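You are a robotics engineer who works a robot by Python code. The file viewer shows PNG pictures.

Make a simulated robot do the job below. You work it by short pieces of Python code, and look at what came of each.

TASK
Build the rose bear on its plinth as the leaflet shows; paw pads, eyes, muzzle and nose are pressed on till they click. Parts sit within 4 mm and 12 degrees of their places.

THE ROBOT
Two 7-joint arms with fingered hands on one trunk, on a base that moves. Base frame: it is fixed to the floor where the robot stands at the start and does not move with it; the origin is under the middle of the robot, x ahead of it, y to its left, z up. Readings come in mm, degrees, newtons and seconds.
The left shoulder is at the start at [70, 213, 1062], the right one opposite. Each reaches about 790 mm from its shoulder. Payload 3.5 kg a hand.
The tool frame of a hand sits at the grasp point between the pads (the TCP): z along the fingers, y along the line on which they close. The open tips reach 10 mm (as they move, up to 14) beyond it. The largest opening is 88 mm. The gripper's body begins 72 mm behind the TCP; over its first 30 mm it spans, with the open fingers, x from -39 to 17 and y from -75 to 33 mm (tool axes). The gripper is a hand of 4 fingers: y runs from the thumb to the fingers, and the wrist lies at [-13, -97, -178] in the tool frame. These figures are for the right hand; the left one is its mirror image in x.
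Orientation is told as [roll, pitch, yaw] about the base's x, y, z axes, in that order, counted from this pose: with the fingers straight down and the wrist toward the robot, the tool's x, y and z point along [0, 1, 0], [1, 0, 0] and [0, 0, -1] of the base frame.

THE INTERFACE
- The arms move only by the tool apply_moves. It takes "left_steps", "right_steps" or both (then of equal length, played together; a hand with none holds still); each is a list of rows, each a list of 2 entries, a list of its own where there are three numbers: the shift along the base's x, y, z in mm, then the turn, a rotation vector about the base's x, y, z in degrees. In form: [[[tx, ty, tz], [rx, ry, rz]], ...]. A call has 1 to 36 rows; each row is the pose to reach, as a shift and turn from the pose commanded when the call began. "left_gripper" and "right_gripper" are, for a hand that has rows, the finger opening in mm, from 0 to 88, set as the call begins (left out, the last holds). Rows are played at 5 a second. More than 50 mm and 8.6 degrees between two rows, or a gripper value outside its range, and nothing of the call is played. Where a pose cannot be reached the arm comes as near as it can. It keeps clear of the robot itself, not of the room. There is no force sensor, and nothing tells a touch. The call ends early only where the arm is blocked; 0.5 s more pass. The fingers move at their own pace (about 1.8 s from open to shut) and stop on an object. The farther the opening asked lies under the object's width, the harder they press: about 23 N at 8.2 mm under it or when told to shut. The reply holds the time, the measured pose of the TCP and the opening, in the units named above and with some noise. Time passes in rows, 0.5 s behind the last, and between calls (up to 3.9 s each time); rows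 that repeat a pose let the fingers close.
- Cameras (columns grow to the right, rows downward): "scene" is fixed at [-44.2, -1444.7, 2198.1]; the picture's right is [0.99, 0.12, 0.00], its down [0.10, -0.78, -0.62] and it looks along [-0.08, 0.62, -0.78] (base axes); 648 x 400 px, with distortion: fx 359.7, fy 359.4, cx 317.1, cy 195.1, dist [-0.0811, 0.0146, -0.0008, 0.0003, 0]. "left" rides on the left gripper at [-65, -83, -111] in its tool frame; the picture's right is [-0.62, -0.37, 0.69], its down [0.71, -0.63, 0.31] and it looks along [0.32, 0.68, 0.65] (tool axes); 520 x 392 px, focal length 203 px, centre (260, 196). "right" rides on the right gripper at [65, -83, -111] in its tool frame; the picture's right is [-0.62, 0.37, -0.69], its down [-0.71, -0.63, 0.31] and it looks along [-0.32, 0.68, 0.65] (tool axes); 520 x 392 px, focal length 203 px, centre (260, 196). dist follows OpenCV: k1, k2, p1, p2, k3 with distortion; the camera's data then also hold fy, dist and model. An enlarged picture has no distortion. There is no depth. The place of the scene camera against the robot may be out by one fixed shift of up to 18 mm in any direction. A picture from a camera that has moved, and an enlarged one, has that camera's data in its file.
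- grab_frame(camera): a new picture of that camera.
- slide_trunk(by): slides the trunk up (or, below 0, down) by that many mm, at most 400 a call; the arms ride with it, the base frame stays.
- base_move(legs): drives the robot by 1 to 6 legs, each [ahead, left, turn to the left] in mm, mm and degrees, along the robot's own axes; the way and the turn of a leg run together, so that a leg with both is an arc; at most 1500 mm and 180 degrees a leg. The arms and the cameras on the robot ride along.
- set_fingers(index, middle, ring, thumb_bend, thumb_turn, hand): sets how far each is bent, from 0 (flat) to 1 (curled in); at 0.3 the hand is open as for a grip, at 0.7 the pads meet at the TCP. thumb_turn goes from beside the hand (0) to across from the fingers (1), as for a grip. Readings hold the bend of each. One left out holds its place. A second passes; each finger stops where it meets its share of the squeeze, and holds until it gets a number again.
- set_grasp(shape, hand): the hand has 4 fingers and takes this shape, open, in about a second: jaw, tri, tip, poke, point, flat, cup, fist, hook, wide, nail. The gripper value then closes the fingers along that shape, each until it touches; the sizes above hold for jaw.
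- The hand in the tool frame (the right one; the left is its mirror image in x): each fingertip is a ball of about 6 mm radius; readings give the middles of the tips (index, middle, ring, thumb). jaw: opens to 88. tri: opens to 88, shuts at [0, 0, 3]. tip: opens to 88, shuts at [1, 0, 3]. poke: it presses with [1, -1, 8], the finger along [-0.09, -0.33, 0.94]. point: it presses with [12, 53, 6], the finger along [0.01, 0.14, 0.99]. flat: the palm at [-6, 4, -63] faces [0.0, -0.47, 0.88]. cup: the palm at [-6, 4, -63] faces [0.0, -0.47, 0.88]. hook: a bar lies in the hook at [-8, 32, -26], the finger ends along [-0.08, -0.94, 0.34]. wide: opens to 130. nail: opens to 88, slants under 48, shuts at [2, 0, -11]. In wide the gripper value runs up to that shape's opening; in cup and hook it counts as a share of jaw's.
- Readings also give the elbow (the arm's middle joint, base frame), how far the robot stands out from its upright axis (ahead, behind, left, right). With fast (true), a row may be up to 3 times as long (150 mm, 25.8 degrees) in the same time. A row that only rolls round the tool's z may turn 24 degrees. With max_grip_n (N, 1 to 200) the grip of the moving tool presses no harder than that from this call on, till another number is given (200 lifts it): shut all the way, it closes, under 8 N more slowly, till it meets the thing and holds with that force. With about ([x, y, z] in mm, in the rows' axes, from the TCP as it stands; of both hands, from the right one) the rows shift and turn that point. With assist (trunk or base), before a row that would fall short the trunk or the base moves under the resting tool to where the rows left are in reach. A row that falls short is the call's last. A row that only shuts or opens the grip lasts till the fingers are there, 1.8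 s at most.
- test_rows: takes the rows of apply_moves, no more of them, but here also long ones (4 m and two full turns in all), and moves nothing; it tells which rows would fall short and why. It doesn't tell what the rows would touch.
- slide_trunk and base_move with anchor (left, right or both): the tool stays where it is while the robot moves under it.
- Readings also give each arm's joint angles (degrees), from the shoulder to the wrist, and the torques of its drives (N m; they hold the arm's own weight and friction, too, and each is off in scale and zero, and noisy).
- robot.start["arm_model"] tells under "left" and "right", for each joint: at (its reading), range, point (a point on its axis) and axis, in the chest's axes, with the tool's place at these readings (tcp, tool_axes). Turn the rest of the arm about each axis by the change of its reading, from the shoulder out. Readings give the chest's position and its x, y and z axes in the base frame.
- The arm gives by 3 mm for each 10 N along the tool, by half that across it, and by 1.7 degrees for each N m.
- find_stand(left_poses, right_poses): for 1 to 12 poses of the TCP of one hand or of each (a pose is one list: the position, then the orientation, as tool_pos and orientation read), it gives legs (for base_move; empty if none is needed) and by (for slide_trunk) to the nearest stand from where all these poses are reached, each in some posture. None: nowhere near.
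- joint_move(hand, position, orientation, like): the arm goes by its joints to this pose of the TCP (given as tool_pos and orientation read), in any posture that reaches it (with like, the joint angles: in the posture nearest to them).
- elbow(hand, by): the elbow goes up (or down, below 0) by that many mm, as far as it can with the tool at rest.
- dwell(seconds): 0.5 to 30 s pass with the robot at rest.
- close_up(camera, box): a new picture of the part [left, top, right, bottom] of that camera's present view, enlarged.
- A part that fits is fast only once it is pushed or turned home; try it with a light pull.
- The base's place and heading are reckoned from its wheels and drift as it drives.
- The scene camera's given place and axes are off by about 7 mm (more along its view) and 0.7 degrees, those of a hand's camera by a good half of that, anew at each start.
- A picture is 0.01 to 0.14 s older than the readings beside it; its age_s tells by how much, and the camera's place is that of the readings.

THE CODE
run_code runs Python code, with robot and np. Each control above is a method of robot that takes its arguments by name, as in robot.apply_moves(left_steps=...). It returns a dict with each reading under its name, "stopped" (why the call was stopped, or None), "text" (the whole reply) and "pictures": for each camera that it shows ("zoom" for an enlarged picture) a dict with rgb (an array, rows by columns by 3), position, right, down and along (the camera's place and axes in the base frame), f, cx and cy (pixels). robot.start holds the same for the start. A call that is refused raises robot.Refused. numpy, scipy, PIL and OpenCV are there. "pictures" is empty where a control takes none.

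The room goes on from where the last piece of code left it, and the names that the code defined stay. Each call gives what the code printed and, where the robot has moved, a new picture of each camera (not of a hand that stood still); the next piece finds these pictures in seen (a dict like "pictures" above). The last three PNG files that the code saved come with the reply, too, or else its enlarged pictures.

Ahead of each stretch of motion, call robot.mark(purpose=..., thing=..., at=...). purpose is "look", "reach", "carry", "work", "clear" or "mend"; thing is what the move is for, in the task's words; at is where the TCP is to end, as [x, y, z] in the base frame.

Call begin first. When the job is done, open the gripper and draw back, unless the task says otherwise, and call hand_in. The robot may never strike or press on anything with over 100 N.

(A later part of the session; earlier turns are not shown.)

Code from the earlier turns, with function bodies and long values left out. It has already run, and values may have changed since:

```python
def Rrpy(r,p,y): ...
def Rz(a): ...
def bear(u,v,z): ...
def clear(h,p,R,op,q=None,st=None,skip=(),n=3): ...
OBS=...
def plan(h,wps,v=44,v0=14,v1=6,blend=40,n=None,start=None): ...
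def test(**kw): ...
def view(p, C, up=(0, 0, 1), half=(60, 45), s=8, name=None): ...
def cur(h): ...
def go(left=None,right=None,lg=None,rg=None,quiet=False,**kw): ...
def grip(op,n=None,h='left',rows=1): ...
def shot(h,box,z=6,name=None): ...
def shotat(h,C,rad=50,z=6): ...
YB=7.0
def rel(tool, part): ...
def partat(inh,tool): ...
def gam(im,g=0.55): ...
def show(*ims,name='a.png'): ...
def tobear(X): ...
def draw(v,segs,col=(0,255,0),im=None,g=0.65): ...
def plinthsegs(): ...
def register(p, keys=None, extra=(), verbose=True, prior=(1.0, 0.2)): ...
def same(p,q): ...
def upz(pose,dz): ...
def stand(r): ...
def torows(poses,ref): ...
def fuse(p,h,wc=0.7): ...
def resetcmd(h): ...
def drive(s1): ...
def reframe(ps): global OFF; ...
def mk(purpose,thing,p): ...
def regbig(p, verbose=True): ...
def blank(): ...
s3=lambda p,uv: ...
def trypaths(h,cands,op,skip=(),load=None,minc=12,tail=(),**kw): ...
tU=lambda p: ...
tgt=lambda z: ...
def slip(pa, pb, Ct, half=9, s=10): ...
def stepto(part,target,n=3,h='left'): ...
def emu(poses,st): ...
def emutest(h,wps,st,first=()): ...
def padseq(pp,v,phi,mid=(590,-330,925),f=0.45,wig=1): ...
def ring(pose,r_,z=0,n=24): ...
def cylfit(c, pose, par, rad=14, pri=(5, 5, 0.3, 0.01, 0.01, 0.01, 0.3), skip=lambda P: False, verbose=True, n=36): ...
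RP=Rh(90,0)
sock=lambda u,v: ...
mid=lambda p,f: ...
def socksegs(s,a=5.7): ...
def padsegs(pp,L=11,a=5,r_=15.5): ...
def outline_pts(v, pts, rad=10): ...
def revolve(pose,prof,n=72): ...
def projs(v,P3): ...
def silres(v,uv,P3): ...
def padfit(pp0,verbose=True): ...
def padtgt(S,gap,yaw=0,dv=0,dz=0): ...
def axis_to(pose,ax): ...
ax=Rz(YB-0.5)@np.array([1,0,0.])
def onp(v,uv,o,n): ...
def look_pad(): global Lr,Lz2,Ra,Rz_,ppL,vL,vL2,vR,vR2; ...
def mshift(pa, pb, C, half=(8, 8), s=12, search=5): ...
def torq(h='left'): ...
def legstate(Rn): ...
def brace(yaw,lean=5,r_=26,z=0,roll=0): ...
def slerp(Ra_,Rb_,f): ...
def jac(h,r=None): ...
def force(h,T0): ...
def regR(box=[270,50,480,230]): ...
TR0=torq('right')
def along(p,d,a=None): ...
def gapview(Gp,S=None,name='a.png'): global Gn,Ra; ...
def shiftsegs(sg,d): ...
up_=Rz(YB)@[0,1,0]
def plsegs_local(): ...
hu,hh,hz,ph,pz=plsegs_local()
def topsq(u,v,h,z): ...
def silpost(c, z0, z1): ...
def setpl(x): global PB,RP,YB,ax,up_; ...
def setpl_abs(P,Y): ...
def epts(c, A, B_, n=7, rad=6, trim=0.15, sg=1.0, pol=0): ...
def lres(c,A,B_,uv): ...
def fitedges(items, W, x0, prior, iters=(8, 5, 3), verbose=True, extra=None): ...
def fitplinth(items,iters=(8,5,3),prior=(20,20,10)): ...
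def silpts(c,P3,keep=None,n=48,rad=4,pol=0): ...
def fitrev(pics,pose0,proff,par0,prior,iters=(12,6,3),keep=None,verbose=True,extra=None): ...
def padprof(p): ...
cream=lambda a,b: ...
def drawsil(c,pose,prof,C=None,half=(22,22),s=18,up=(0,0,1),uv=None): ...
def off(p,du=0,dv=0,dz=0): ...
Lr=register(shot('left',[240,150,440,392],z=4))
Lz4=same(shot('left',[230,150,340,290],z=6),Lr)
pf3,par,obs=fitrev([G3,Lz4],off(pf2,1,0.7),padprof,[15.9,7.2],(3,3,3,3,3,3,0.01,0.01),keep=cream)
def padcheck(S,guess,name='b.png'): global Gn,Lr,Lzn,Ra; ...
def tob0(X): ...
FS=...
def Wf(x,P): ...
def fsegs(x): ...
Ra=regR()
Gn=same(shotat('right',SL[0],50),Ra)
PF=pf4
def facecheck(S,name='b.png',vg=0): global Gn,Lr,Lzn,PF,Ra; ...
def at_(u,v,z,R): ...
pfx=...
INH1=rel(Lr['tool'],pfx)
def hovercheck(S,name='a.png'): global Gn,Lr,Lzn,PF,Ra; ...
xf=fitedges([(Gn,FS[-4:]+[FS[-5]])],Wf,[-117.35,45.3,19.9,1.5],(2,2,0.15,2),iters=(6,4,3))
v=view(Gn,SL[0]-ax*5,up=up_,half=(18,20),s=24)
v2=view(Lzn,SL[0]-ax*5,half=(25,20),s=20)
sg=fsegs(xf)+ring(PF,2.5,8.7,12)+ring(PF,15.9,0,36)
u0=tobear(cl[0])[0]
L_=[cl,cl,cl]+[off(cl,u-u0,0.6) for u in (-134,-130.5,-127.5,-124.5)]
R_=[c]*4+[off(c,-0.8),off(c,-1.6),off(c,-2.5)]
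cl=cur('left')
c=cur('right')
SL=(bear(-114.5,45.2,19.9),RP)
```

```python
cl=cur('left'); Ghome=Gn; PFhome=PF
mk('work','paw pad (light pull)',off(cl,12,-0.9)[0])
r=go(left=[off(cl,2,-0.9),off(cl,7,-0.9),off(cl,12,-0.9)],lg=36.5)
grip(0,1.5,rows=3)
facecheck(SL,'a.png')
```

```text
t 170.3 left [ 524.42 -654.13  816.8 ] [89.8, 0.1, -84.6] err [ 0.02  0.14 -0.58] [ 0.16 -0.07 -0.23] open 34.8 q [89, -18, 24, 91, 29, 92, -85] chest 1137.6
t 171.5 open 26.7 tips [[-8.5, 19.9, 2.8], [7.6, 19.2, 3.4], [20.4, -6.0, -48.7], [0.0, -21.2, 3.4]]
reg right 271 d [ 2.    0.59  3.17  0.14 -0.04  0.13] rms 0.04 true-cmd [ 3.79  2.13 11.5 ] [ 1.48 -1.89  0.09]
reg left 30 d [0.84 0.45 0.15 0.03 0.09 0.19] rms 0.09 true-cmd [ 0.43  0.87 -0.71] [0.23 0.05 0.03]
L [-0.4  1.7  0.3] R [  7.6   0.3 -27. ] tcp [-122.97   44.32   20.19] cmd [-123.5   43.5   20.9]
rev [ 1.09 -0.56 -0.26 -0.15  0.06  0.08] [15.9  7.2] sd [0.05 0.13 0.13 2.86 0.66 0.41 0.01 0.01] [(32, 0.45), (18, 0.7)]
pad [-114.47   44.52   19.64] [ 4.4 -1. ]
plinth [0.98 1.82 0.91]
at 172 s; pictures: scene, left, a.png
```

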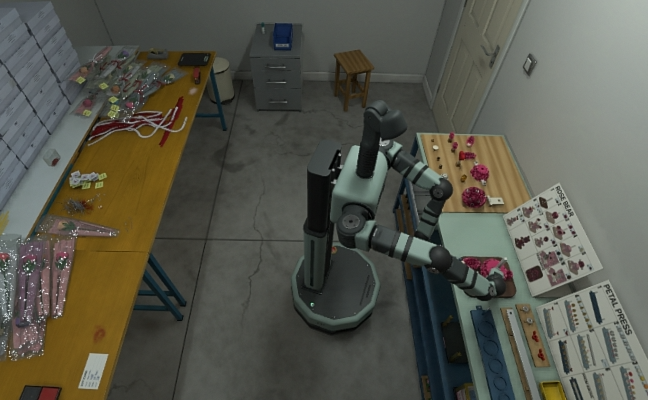

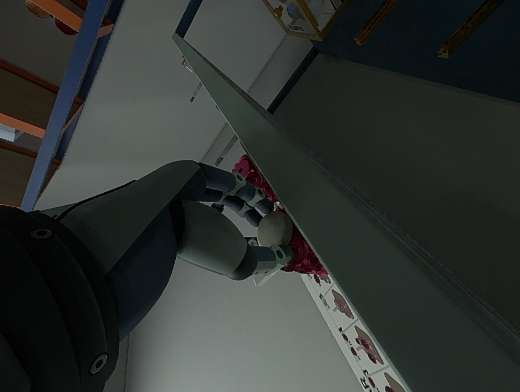

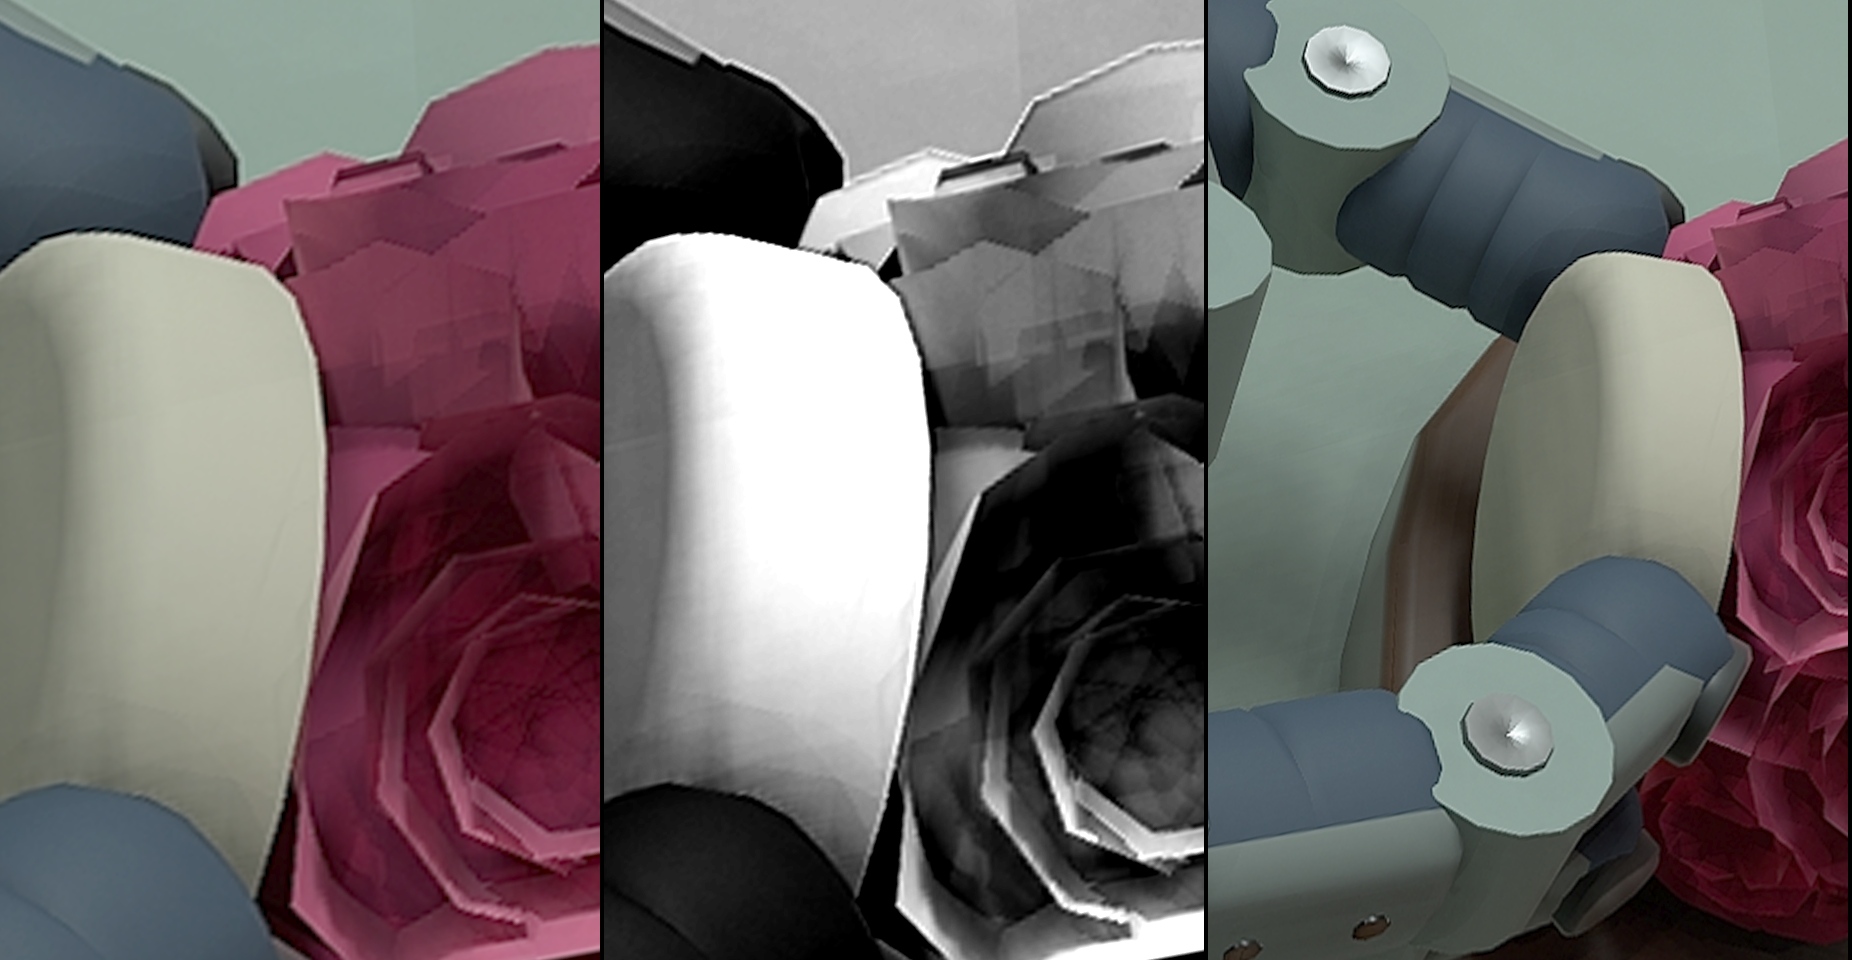

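```python
cl=cur('left'); Gpre=Gn
r=go(left=[off(cl,-1.3),off(cl,-2.6)])
facecheck(SL,'a.png'); print(r['left_fingertips'],r['left_opening'])
```

```text
t 172.3 left [ 521.72 -654.75  817.3 ] [89.8, 0.1, -84.6] err [-0.09 -0.2  -0.08] [ 0.16 -0.07 -0.23] open 25.9 q [89, -18, 24, 91, 29, 92, -85] chest 1137.6
reg right 264 d [ 1.9   0.56  3.18  0.14 -0.03  0.12] rms 0.05 true-cmd [ 3.69  1.89 11.39] [ 1.47 -1.87  0.06]
reg left 30 d [ 0.59  0.62 -0.26  0.08  0.09  0.15] rms 0.1 true-cmd [ 0.14  0.67 -1.3 ] [0.23 0.08 0.  ]
L [-0.4  1.7 -0.7] R [  7.6   0.7 -26.8] tcp [-125.88   44.15   19.6 ] cmd [-126.1   43.5   20.9]
rev [ 1.09 -1.46 -0.02  0.26 -0.1   1.65] [15.9  7.2] sd [0.04 0.09 0.1  2.93 0.68 0.31 0.01 0.01] [(33, 0.22), (15, 0.47)]
pad [-114.58   43.63   19.88] [ 6.  -0.9]
plinth [0.92 1.82 0.9 ]
[[-8.5, 19.9, 2.8], [7.6, 19.2, 3.4], [20.4, -6.0, -48.7], [-0.4, -20.3, 2.6]] 25.9
at 172 s; pictures: scene, a.png
```

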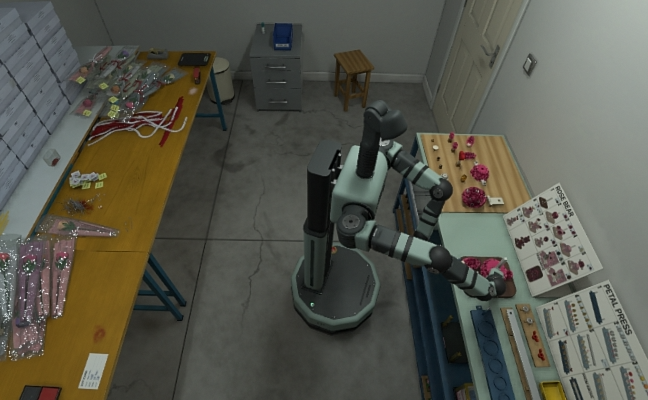

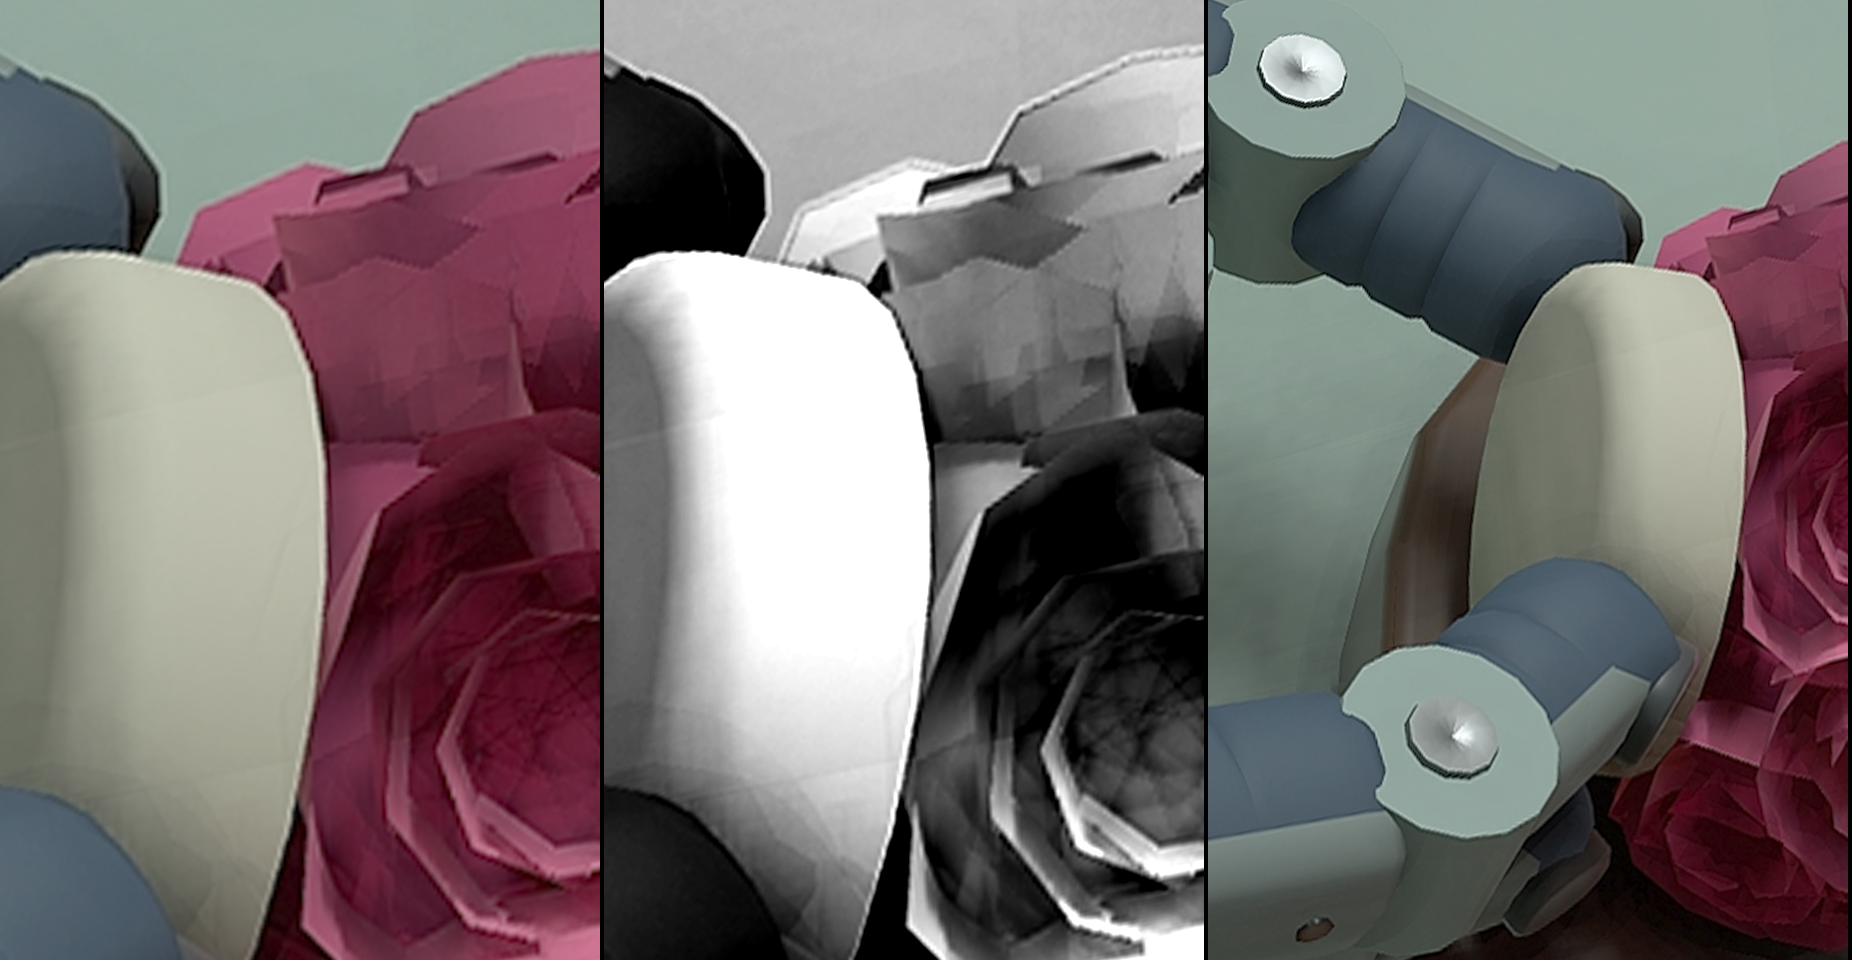

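```python
cl=cur('left')
r=go(left=[cl,off(cl,1.8,0.3),off(cl,3.5,0.3)],lg=32)
grip(0,5,rows=2)
facecheck(SL,'a.png')
cl=cur('left'); Gpre=Gn
r=go(left=[off(cl,-1),off(cl,-2)])
facecheck(SL,'b.png'); print(r['left_fingertips'],r['left_opening'])
```

```text
t 174.1 left [ 526.21 -653.51  815.7 ] [89.7, 0.1, -84.5] err [ 0.96  0.35 -1.68] [ 0.15  0.03 -0.13] open 29.9 q [89, -18, 24, 91, 29, 92, -85] chest 1137.5
t 175.4 open 25.0 tips [[-8.0, 19.8, 2.4], [8.0, 19.1, 3.5], [21.4, -6.0, -50.8], [-0.4, -20.4, 3.2]]
reg right 270 d [ 1.83  0.54  3.16  0.13 -0.02  0.17] rms 0.05 true-cmd [ 3.61  1.88 11.4 ] [ 1.45 -1.86  0.08]
reg left 28 d [0.43 0.71 0.   0.1  0.05 0.17] rms 0.14 true-cmd [ 0.51  0.98 -1.25] [0.25 0.03 0.09]
L [ 1.2  0.4 -0.7] R [  8.1   0.3 -26.7] tcp [-121.98   44.72   19.65] cmd [-122.6   43.8   20.9]
rev [ 1.13  0.04 -0.32  0.05  0.19 -2.49] [15.9  7.2] sd [0.05 0.11 0.1  2.8  0.65 0.37 0.01 0.01] [(33, 0.26), (15, 0.69)]
pad [-114.37   45.12   19.58] [ 3.6 -1. ]
plinth [0.98 1.84 0.9 ]
t 176.3 left [ 524.8  -652.52  817.  ] [89.8, 0.1, -84.5] err [ 1.54  1.56 -0.38] [ 0.16 -0.07 -0.13] open 25.0 q [89, -18, 24, 91, 29, 92, -85] chest 1137.5
reg right 270 d [ 2.13  0.32  3.28  0.14 -0.11  0.16] rms 0.05 true-cmd [ 3.83  1.94 11.73] [ 1.53 -1.89  0.17]
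reg left 30 d [ 0.75  0.56 -0.07  0.1   0.09  0.15] rms 0.1 true-cmd [ 1.59  1.72 -0.29] [0.27 0.06 0.  ]
L [-1.5 -0.2 -0.1] R [  8.9   0.2 -27.8] tcp [-122.83   45.33   20.61] cmd [-124.6   43.8   20.9]
rev [ 0.64  0.33  0.21  0.18  0.11 -0.47] [15.9  7.2] sd [0.04 0.1  0.09 2.83 0.54 0.33 0.01 0.01] [(33, 0.22), (17, 0.49)]
pad [-114.82   45.46   20.11] [ 3.1 -1.1]
plinth [0.93 1.79 0.9 ]
[[-8.0, 19.8, 2.4], [8.0, 19.1, 3.5], [20.6, -4.8, -54.1], [0.3, -19.4, 2.9]] 25.0
at 176 s; pictures: scene, a.png, b.png
```

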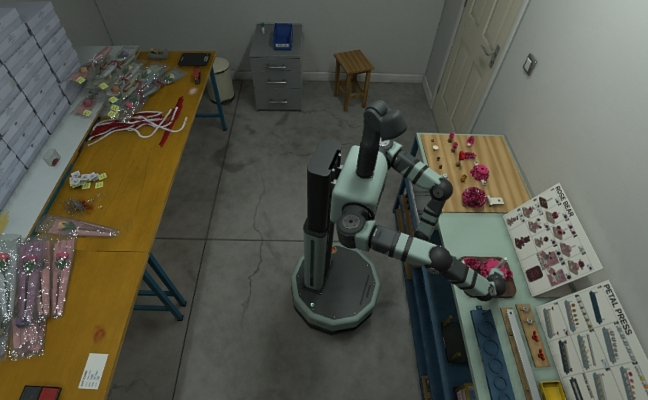

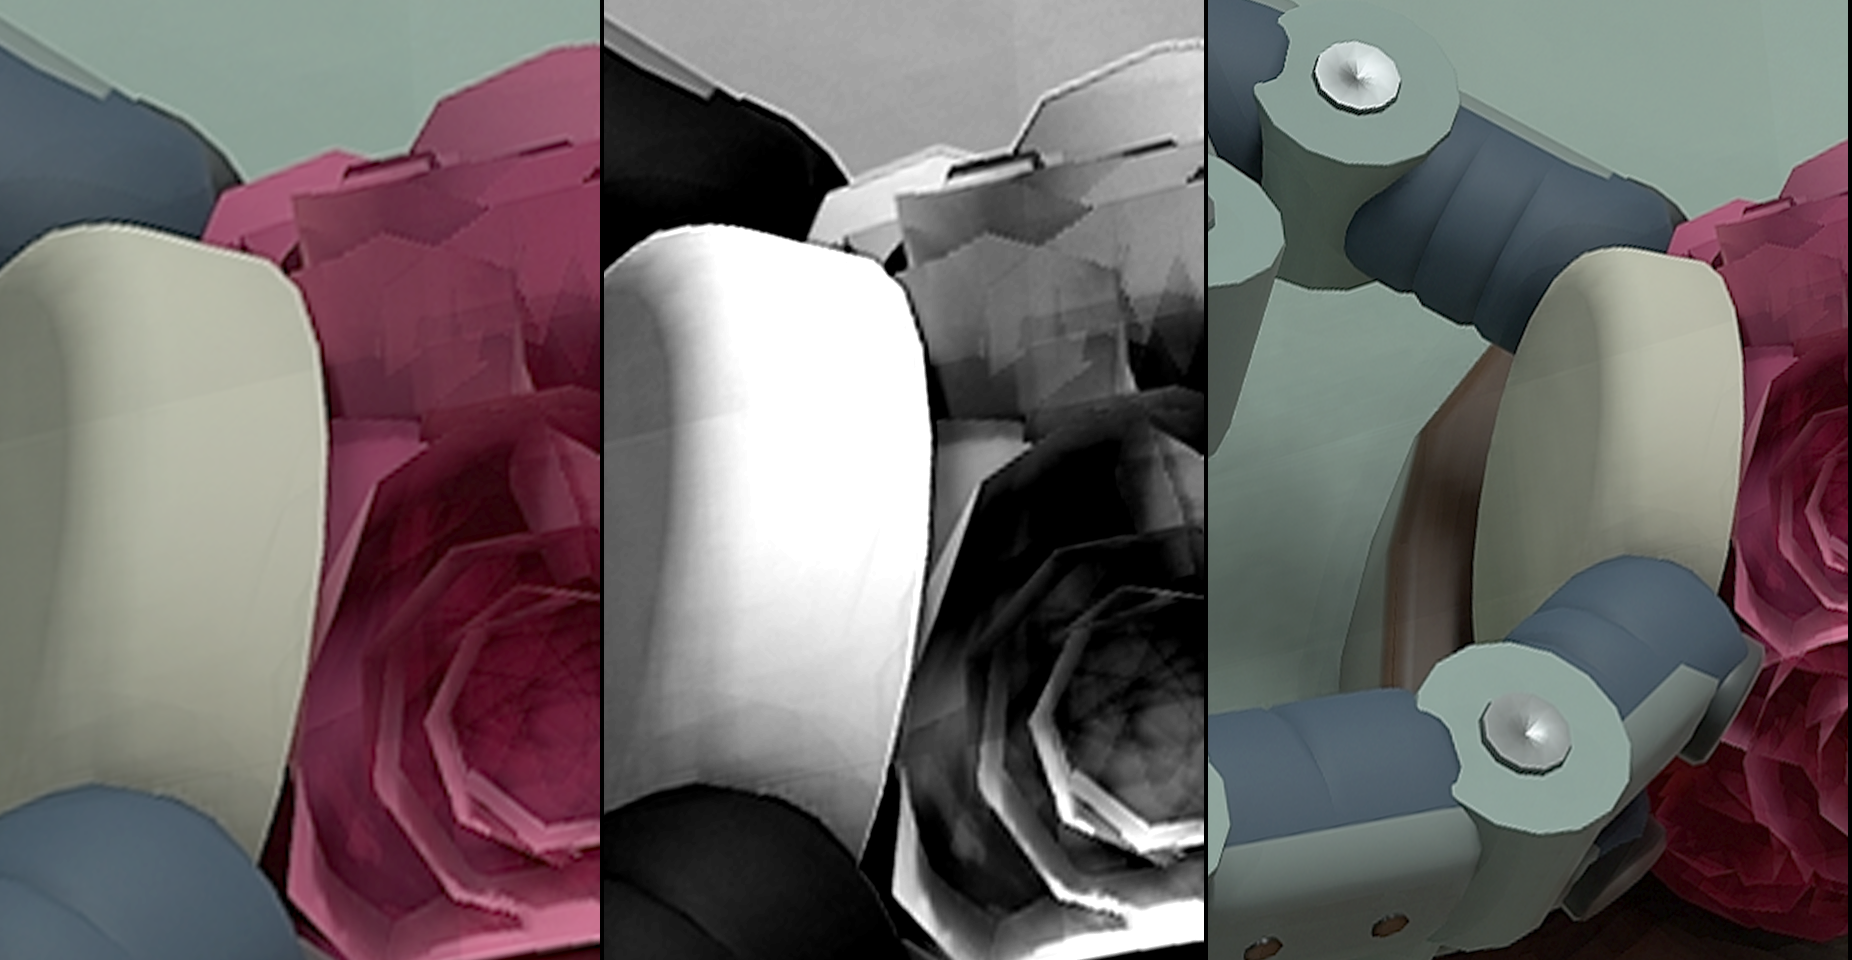

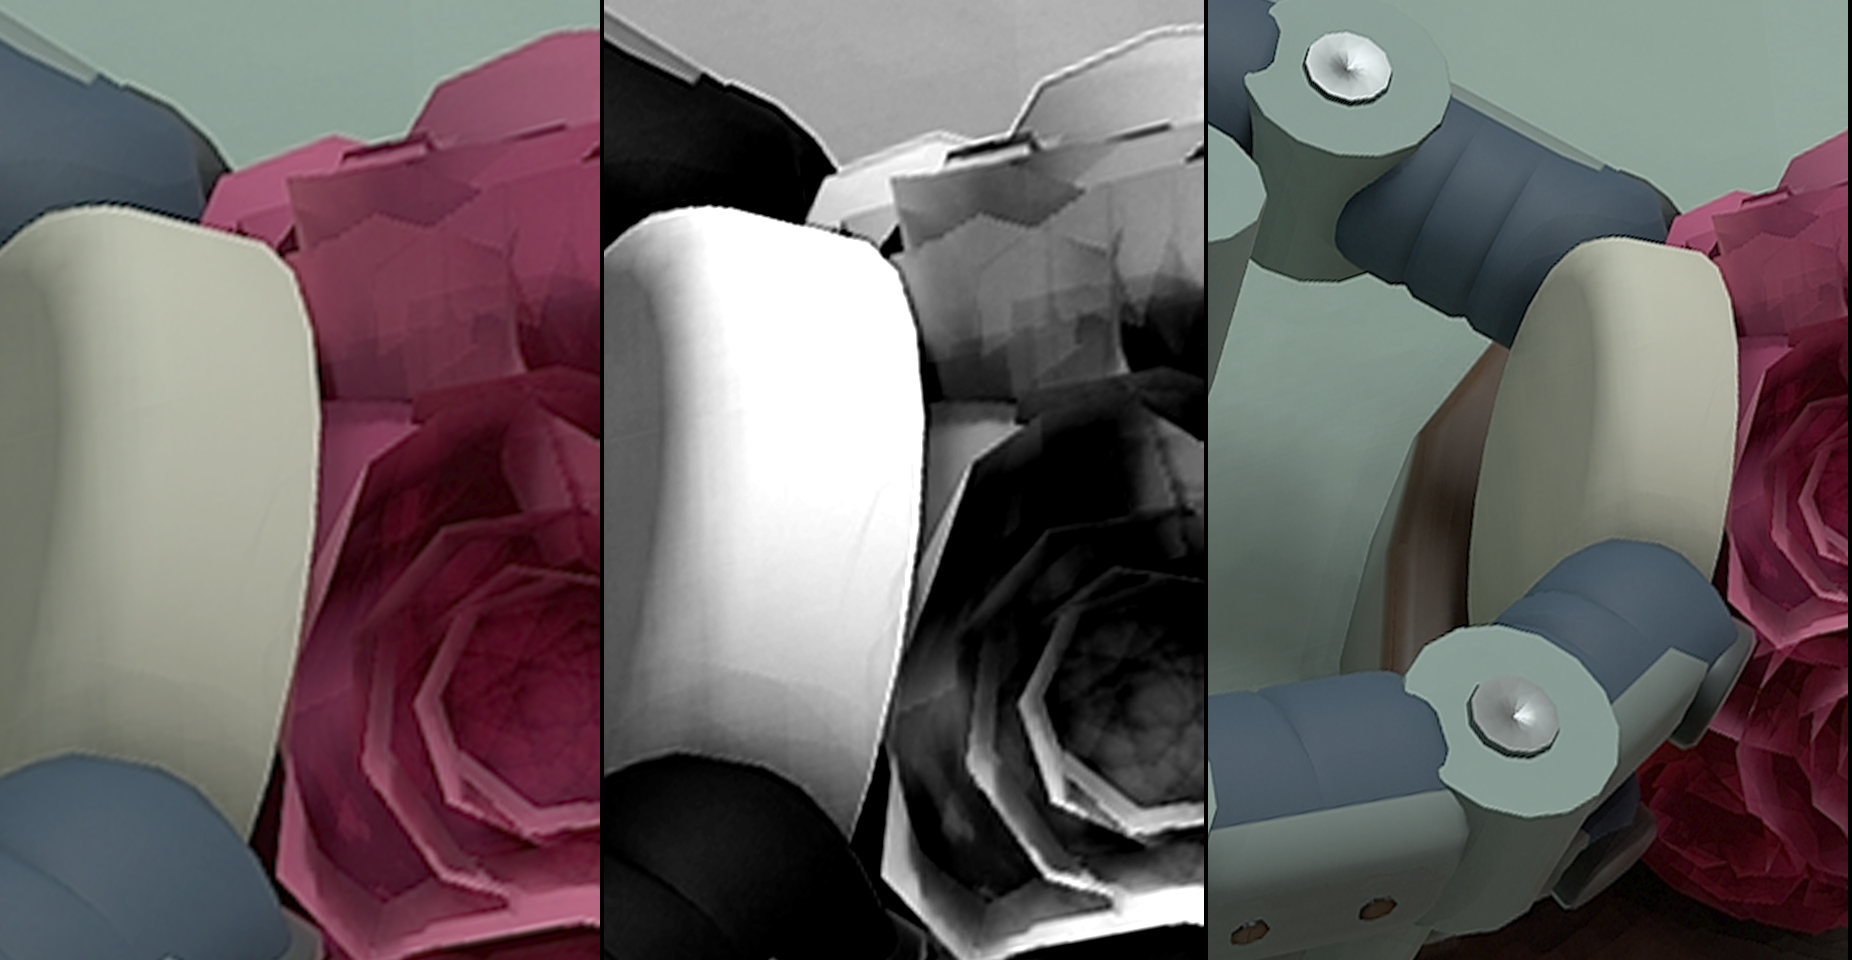

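```python
OBS['pad1']=('ell',PF[0]-ax*3.6,(4,16,16),YB)
print(OBS['pad2'],OBS['eye1'])
Rp=Rrpy(0,0,7.8)
P2=np.array([474.6,75.5,800.1])
pre=(P2+[0.6,0,8.7+30],Rp)
cl=cur('left')
cands=[]
for mx,mz,f in [(535,940,0.55),(560,945,0.55),(520,930,0.5)]:
    wps=[off(cl,-12),off(cl,-50,25,12),(np.array([mx,-300,mz]),slerp(cl[1],Rp,f)),(P2+[8,-25,95],slerp(cl[1],Rp,0.97)),upz(pre,20),pre]
    p_=plan('left',wps,v=44,v0=8,v1=8,blend=50)
    cs=[clear('left',p,R,50,skip=('pad1','legL','pad2'),n=1)[0] for p,R in p_]
    print(len(p_),min(cs[3:]),cs[:4]); cands.append(p_)
pl=[cl]+cands[0]
print(test(left=pl))
```

```text
('cyl', (474, 75), 16, 785.5, 810) ('cyl', (483.6, -9), 8, 785.5, 809)
23 (42.9, 'ear2', 1) [(9.7, 'plinth', 0), (16.8, 'plinth', 0), (37.6, 'plinth', 0), (43.8, 'plinth', 0)]
23 (42.9, 'ear2', 1) [(9.7, 'plinth', 0), (16.9, 'plinth', 0), (37.5, 'plinth', 0), (43.0, 'plinth', 0)]
23 (42.9, 'ear2', 1) [(9.6, 'plinth', 0), (16.3, 'plinth', 0), (37.2, 'plinth', 0), (43.5, 'plinth', 0)]
test: left hand would fall short: row 13 (row 13: the arm can't take that pose from this posture; short by 41.0 mm and 7.0 degrees; another posture of the arm reaches the last pose; with assist the robot looks for a place from which the rows are in reach)
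False
at 176 s; pictures: scene
```

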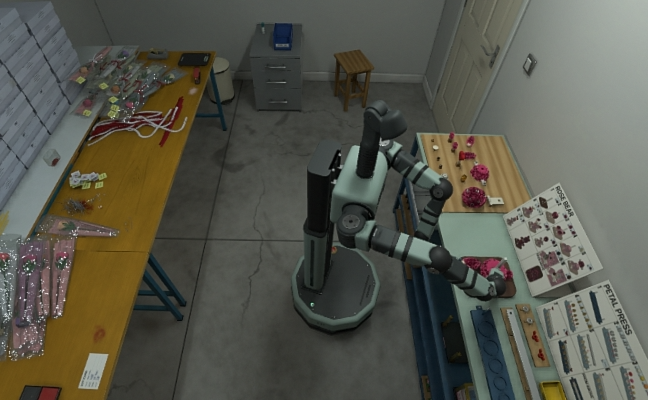

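```python
import io,contextlib
def qtest(**kw):
    b=io.StringIO()
    with contextlib.redirect_stdout(b): ok=test(**kw)
    return ok,b.getvalue()[:110].strip()
for mx,my,mz,f,bk in [(560,-300,945,0.58,(-45,30,12)),(590,-300,935,0.58,(-45,30,12)),(540,-270,940,0.6,(-45,60,12)),(590,-280,925,0.65,(-40,60,20)),(560,-300,915,0.45,(-40,60,20))]:
    wps=[off(cl,-12),off(cl,*bk),(np.array([mx,my,mz]),slerp(cl[1],Rp,f)),(P2+[15,-25,95],slerp(cl[1],Rp,0.97)),upz(pre,20),pre]
    p_=plan('left',wps,v=44,v0=8,v1=8,blend=50)
    cs=[clear('left',p,R,50,skip=('pad1','legL','pad2'),n=1)[0] for p,R in p_]
    ok=qtest(left=[cl]+p_); print(mx,my,mz,f,len(p_),min(cs[3:]),ok)
    if ok[0] and min(cs[3:])[0]>12: pl=[cl]+p_; break
blank()
```

```text
560 -300 945 0.58 24 (38.5, 'heart', 0) (True, 'test: every row is in reach')
at 176 s; pictures: scene, a.png
```

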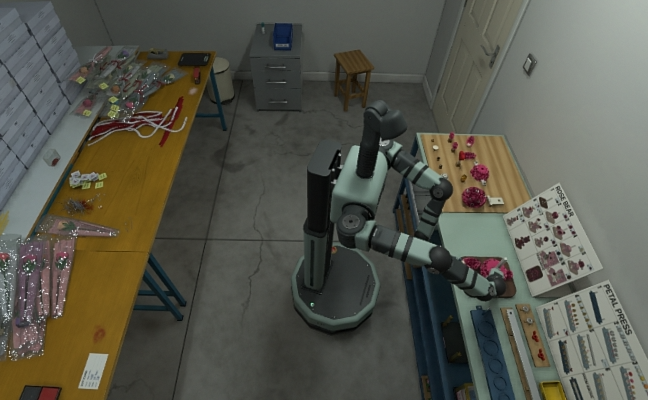

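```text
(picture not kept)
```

```python
mk('reach','paw pad',pre[0])
r=go(left=pl,lg=48,max_grip_n=20)
Lg=shotat('left',P2+[0,0,4],40)
Rdn=Rp.copy()
g0=(P2,Rp)
pg,par,obs=fitrev([Lg],g0,padprof,[15.9,7.2],(8,8,0.01,0.01,0.01,0.01,0.01,0.01),keep=lambda a,b: a[0]>=a[2]+3 and abs(a[0]-a[1])<14 and a[1]>45,iters=(30,12,5))
print(pg[0], rel(Lg['tool'],pg)[0])
Ra=regR(); Gn=same(shotat('right',SL[0],45),Ra)
v=view(Gn,SL[0]-ax*3,up=up_,half=(20,25),s=14)
show(drawsil(Lg,pg,padprof(par),half=(35,30),s=14),np.asarray(gam(v['rgb'],0.7)),name='a.png')
```

```text
t 183.7 left [477.96  75.23 836.6 ] [0.0, 0.1, 7.4] err [ 2.76 -0.27 -2.2 ] [-0.01  0.1   0.05] open 48.4 q [140, 61, -53, 73, -35, -10, -35] chest 1136.1
rev [-0.54 -0.6  -0.    0.   -0.   -0.  ] [15.72  7.2 ] sd [0.06 0.06 0.01 0.01 0.01 0.01 0.04 0.01] [(44, 0.23)]
[474.06  74.9  800.1 ] [-0.07 -2.59 37.79]
reg right 267 d [ 1.71  0.63  3.17  0.09 -0.07  0.08] rms 0.04 true-cmd [ 3.58  2.37 11.23] [ 1.31 -1.78  0.06]
at 184 s; pictures: scene, left, a.png
```

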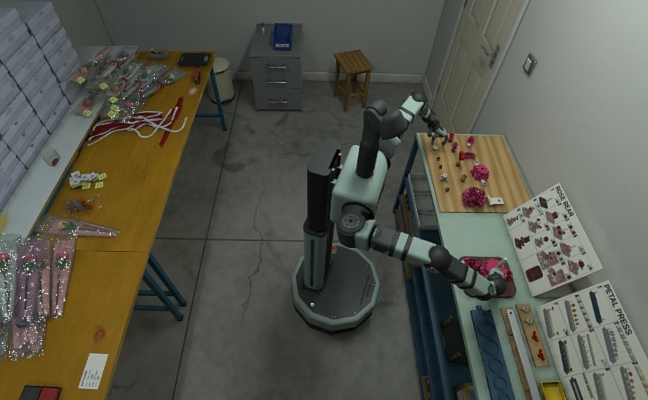

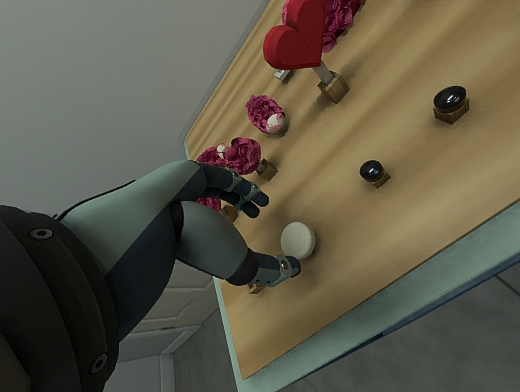

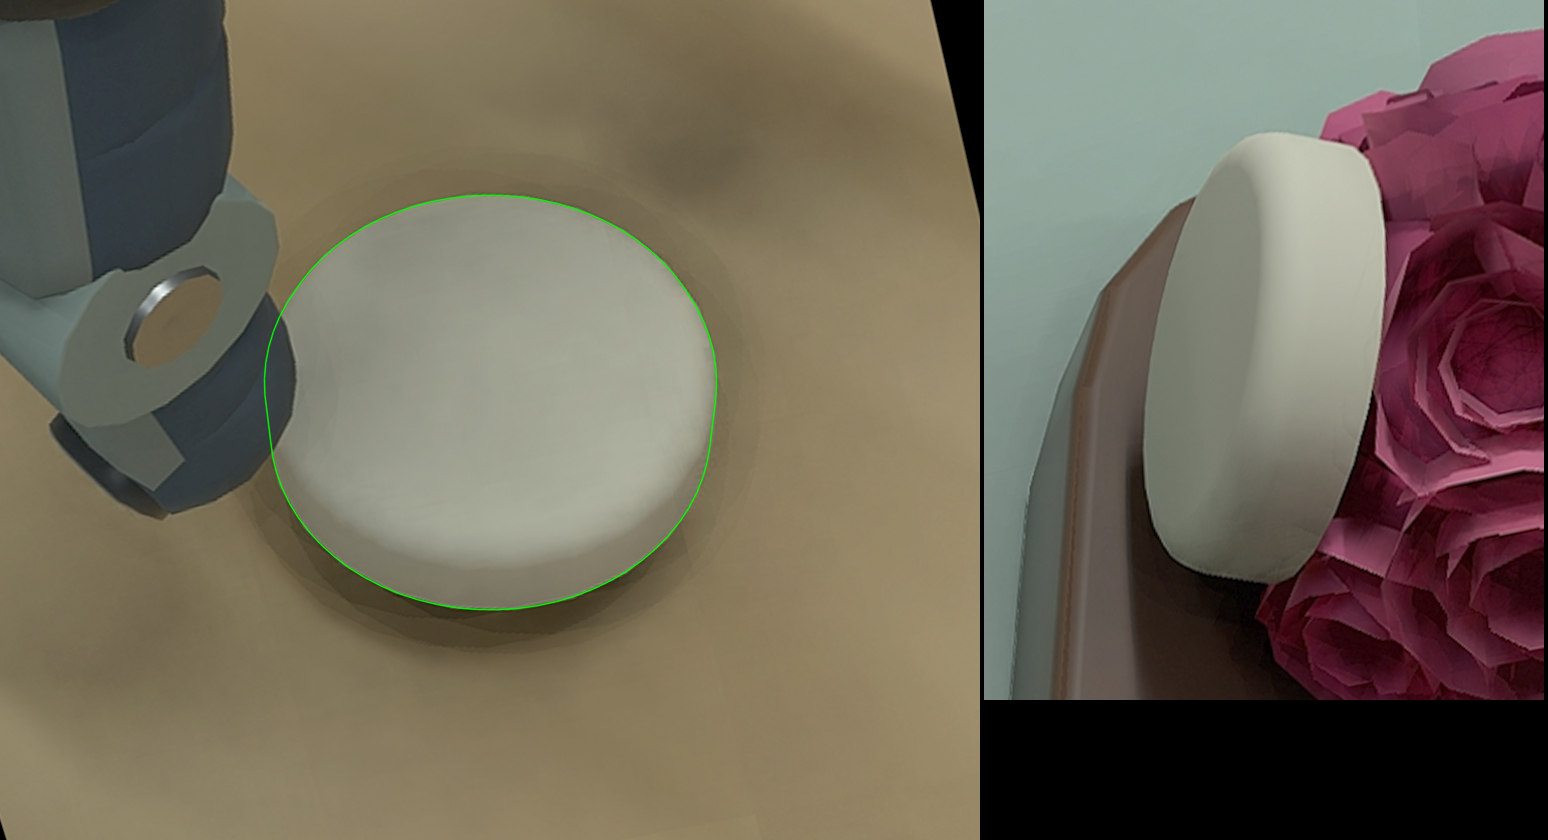

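```python
Lboard1=shot('left',[190,0,500,270],z=6)
def rangefit(c,g0,prof,par,keep):
    f_=lambda p: prof(par)
    return fitrev([c],g0,f_,[0.],(8,8,8,0.01,0.01,0.01,1),keep=keep,iters=(12,5,3))[0]
pg=rangefit(Lg,pg,padprof,[15.9,7.2],cream); print('pad2',pg[0],rel(Lg['tool'],pg)[0],Lg['tool'][0],cur('left')[0])
# calibration on a two-camera case
t=rangefit(Lzn,PF,padprof,[15.9,7.2],cream); print(tobear(t[0]),tobear(PF[0]))
t=rangefit(Lz4,pf3,padprof,[15.9,7.2],cream); print(t[0]-pf3[0])
blank()
```

```text
rev [ 0.8   0.83 -1.62  0.   -0.   -0.  ] [0.] sd [0.19 0.19 0.37 0.01 0.01 0.01 1.  ] [(42, 0.23)]
pad2 [474.86  75.73 798.48] [ 0.64 -1.68 39.41] [476.67  75.32 837.89] [475.2  75.5 838.8]
rev [ 0.13 -0.02  0.17 -0.    0.   -0.  ] [0.] sd [0.81 0.57 0.44 0.01 0.01 0.01 1.  ] [(18, 0.61)]
[-114.69   45.43   20.28] [-114.82   45.46   20.11]
rev [ 0.41 -0.33  0.19 -0.    0.   -0.  ] [0.] sd [0.72 0.52 0.39 0.01 0.01 0.01 1.  ] [(16, 0.28)]
[ 0.41 -0.33  0.19]
at 184 s; pictures: a.png
```

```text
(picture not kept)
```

```python
def toolmove(d,h='left'):
    c=cur(h); return (c[0]+c[1]@np.array(d,float),c[1])
tg=toolmove([0.8,-1.0,30.7])
mk('reach','paw pad',tg[0])
r=go(left=plan('left',[tg],v=14,v0=10,v1=4),lg=38)
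Lg=shot('left',[235,190,315,270],z=6)
g0=(pg[0],pg[1])
pg=rangefit(Lg,g0,padprof,[15.9,7.2],cream); print('pad2',pg[0],rel(Lg['tool'],pg)[0])
show(drawsil(Lg,pg,padprof([15.9,7.2]),half=(30,25),s=14),name='a.png')
```

```text
t 184.9 left [476.25  77.22 808.6 ] [-0.1, 0.1, 7.4] err [2.14 1.06 0.5 ] [-0.11  0.09  0.05] open 37.8 q [134, 65, -47, 70, -34, -10, -37] chest 1136.1
rev [ 0.27 -0.01  1.1   0.   -0.    0.  ] [0.] sd [0.21 0.19 0.31 0.01 0.01 0.01 1.  ] [(42, 0.29)]
pad2 [475.13  75.71 799.58] [-0.65  0.26  8.9 ]
at 185 s; pictures: scene, left, a.png
```

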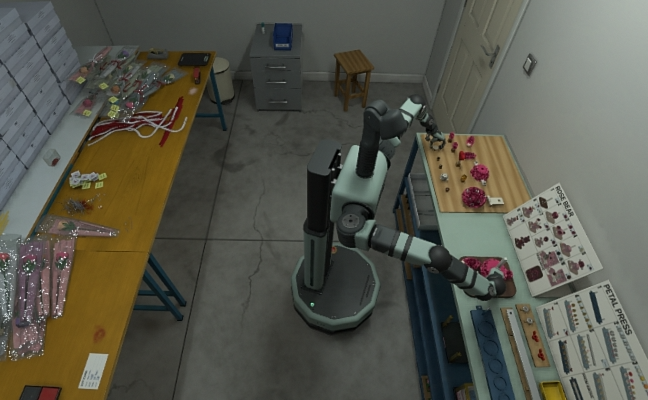

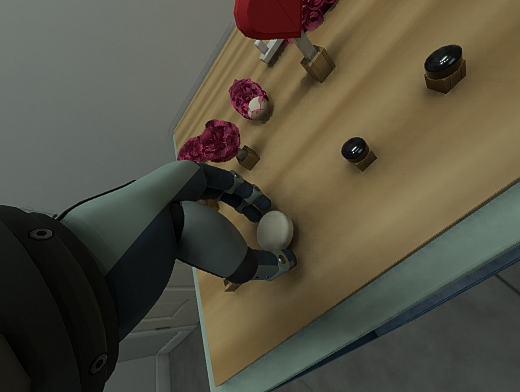

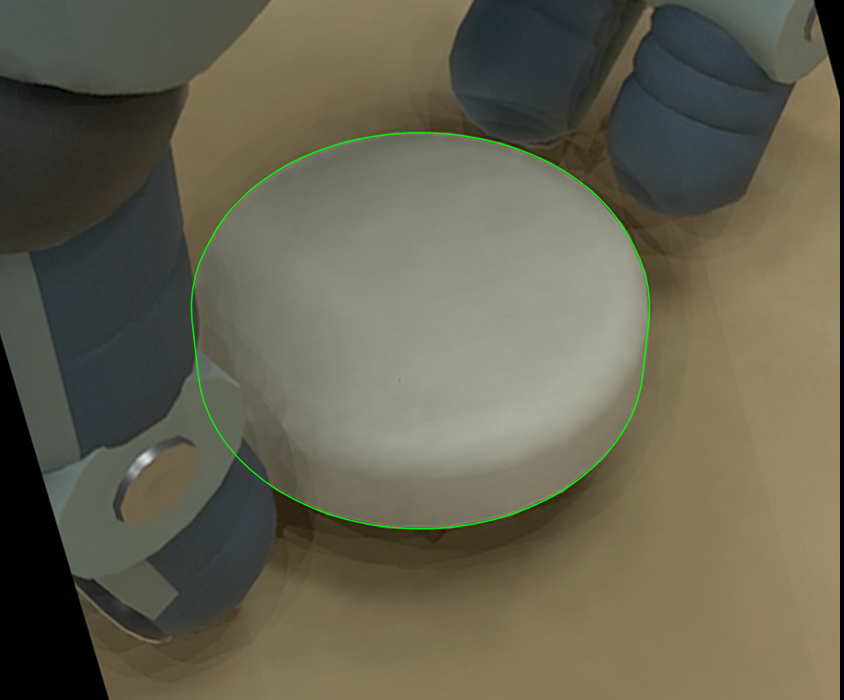

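```python
tg=toolmove([-0.4,0.9,0.6])
r=go(left=[tg,tg,tg],lg=0,max_grip_n=20); print(r['left_fingertips'])
Lg=shot('left',[235,190,315,270],z=6)
pg=fitrev([Lg],partat((np.array([-0.2,-0.7,8.3]),np.eye(3)),Lg['tool']),lambda p:padprof([15.9,7.2]),[0.],(1,1,0.7,1.5,1.5,1.5,1),keep=cream,iters=(12,5,3))[0]
INH1=rel(Lg['tool'],pg); print(INH1)
Lboard2=shot('left',[190,0,500,230],z=6)
Ra=regR()
Gall2=same(shot('right',[90,80,380,300],z=5),Ra); Gp=same(shot('right',[260,110,400,210],z=6),Ra)
x=fitplinth([(Gall2,topsq(hu,0,hh,hz)),(Gp,silpost(Gp,135,152))],iters=(16,8,3)); setpl(x)
Gn=same(shotat('right',bear(-117,-46,20),45),Ra)
xf=fitedges([(Gn,FS[-4:]+[FS[-5]])],Wf,[-117.35,-45.3,19.9,0],(2,2,0.1,3),iters=(10,5,3))
v=view(Gn,bear(-117,-46,20),up=up_,half=(14,20),s=22)
v2=view(Gall2,bear(-60,0,20),up=up_,half=(30,30),s=12)
show(drawsil(Lg,pg,padprof([15.9,7.2]),half=(22,22),s=12),draw(v,fsegs(xf)),draw(v2,plinthsegs()),name='a.png')
```

```text
t 186.0 left [476.46  75.92 807.9 ] [0.0, 0.2, 7.4] err [1.41 0.04 0.4 ] [-0.03  0.2   0.05] open 26.3 q [134, 65, -47, 70, -33, -10, -37] chest 1136.1
[[-7.1, 18.4, 4.0], [7.7, 18.4, 3.0], [21.1, -6.0, -47.6], [-0.4, -20.0, 2.3]]
rev [ 0.91  0.94  0.05 -0.02  1.42  0.09] [0.] sd [0.4  0.34 0.53 0.74 0.66 1.48 1.  ] [(35, 0.24)]
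(array([0.61, 0.33, 8.25]), array([[ 1.  ,  0.  ,  0.  ],
       [-0.  ,  1.  , -0.02],
       [-0.  ,  0.02,  1.  ]]))
reg right 268 d [ 1.32  0.48  2.9   0.08 -0.09  0.09] rms 0.05 true-cmd [ 3.55  2.36 11.64] [ 1.36 -1.84  0.07]
fit [ 2.41  0.09 -0.87] sd [0.11 0.11 0.12] res [-0.   0.   0.   0.2  0.4 -0.4]
PB [ 654.3  -683.62  796.48] YB 5.416801456014929
fit [-117.16  -46.48   19.9     0.64] sd [0.06 0.1  0.1  0.72] res [-0.2 -0.3  0.2 -0.2 -0.3]
at 186 s; pictures: scene, left, a.png
```

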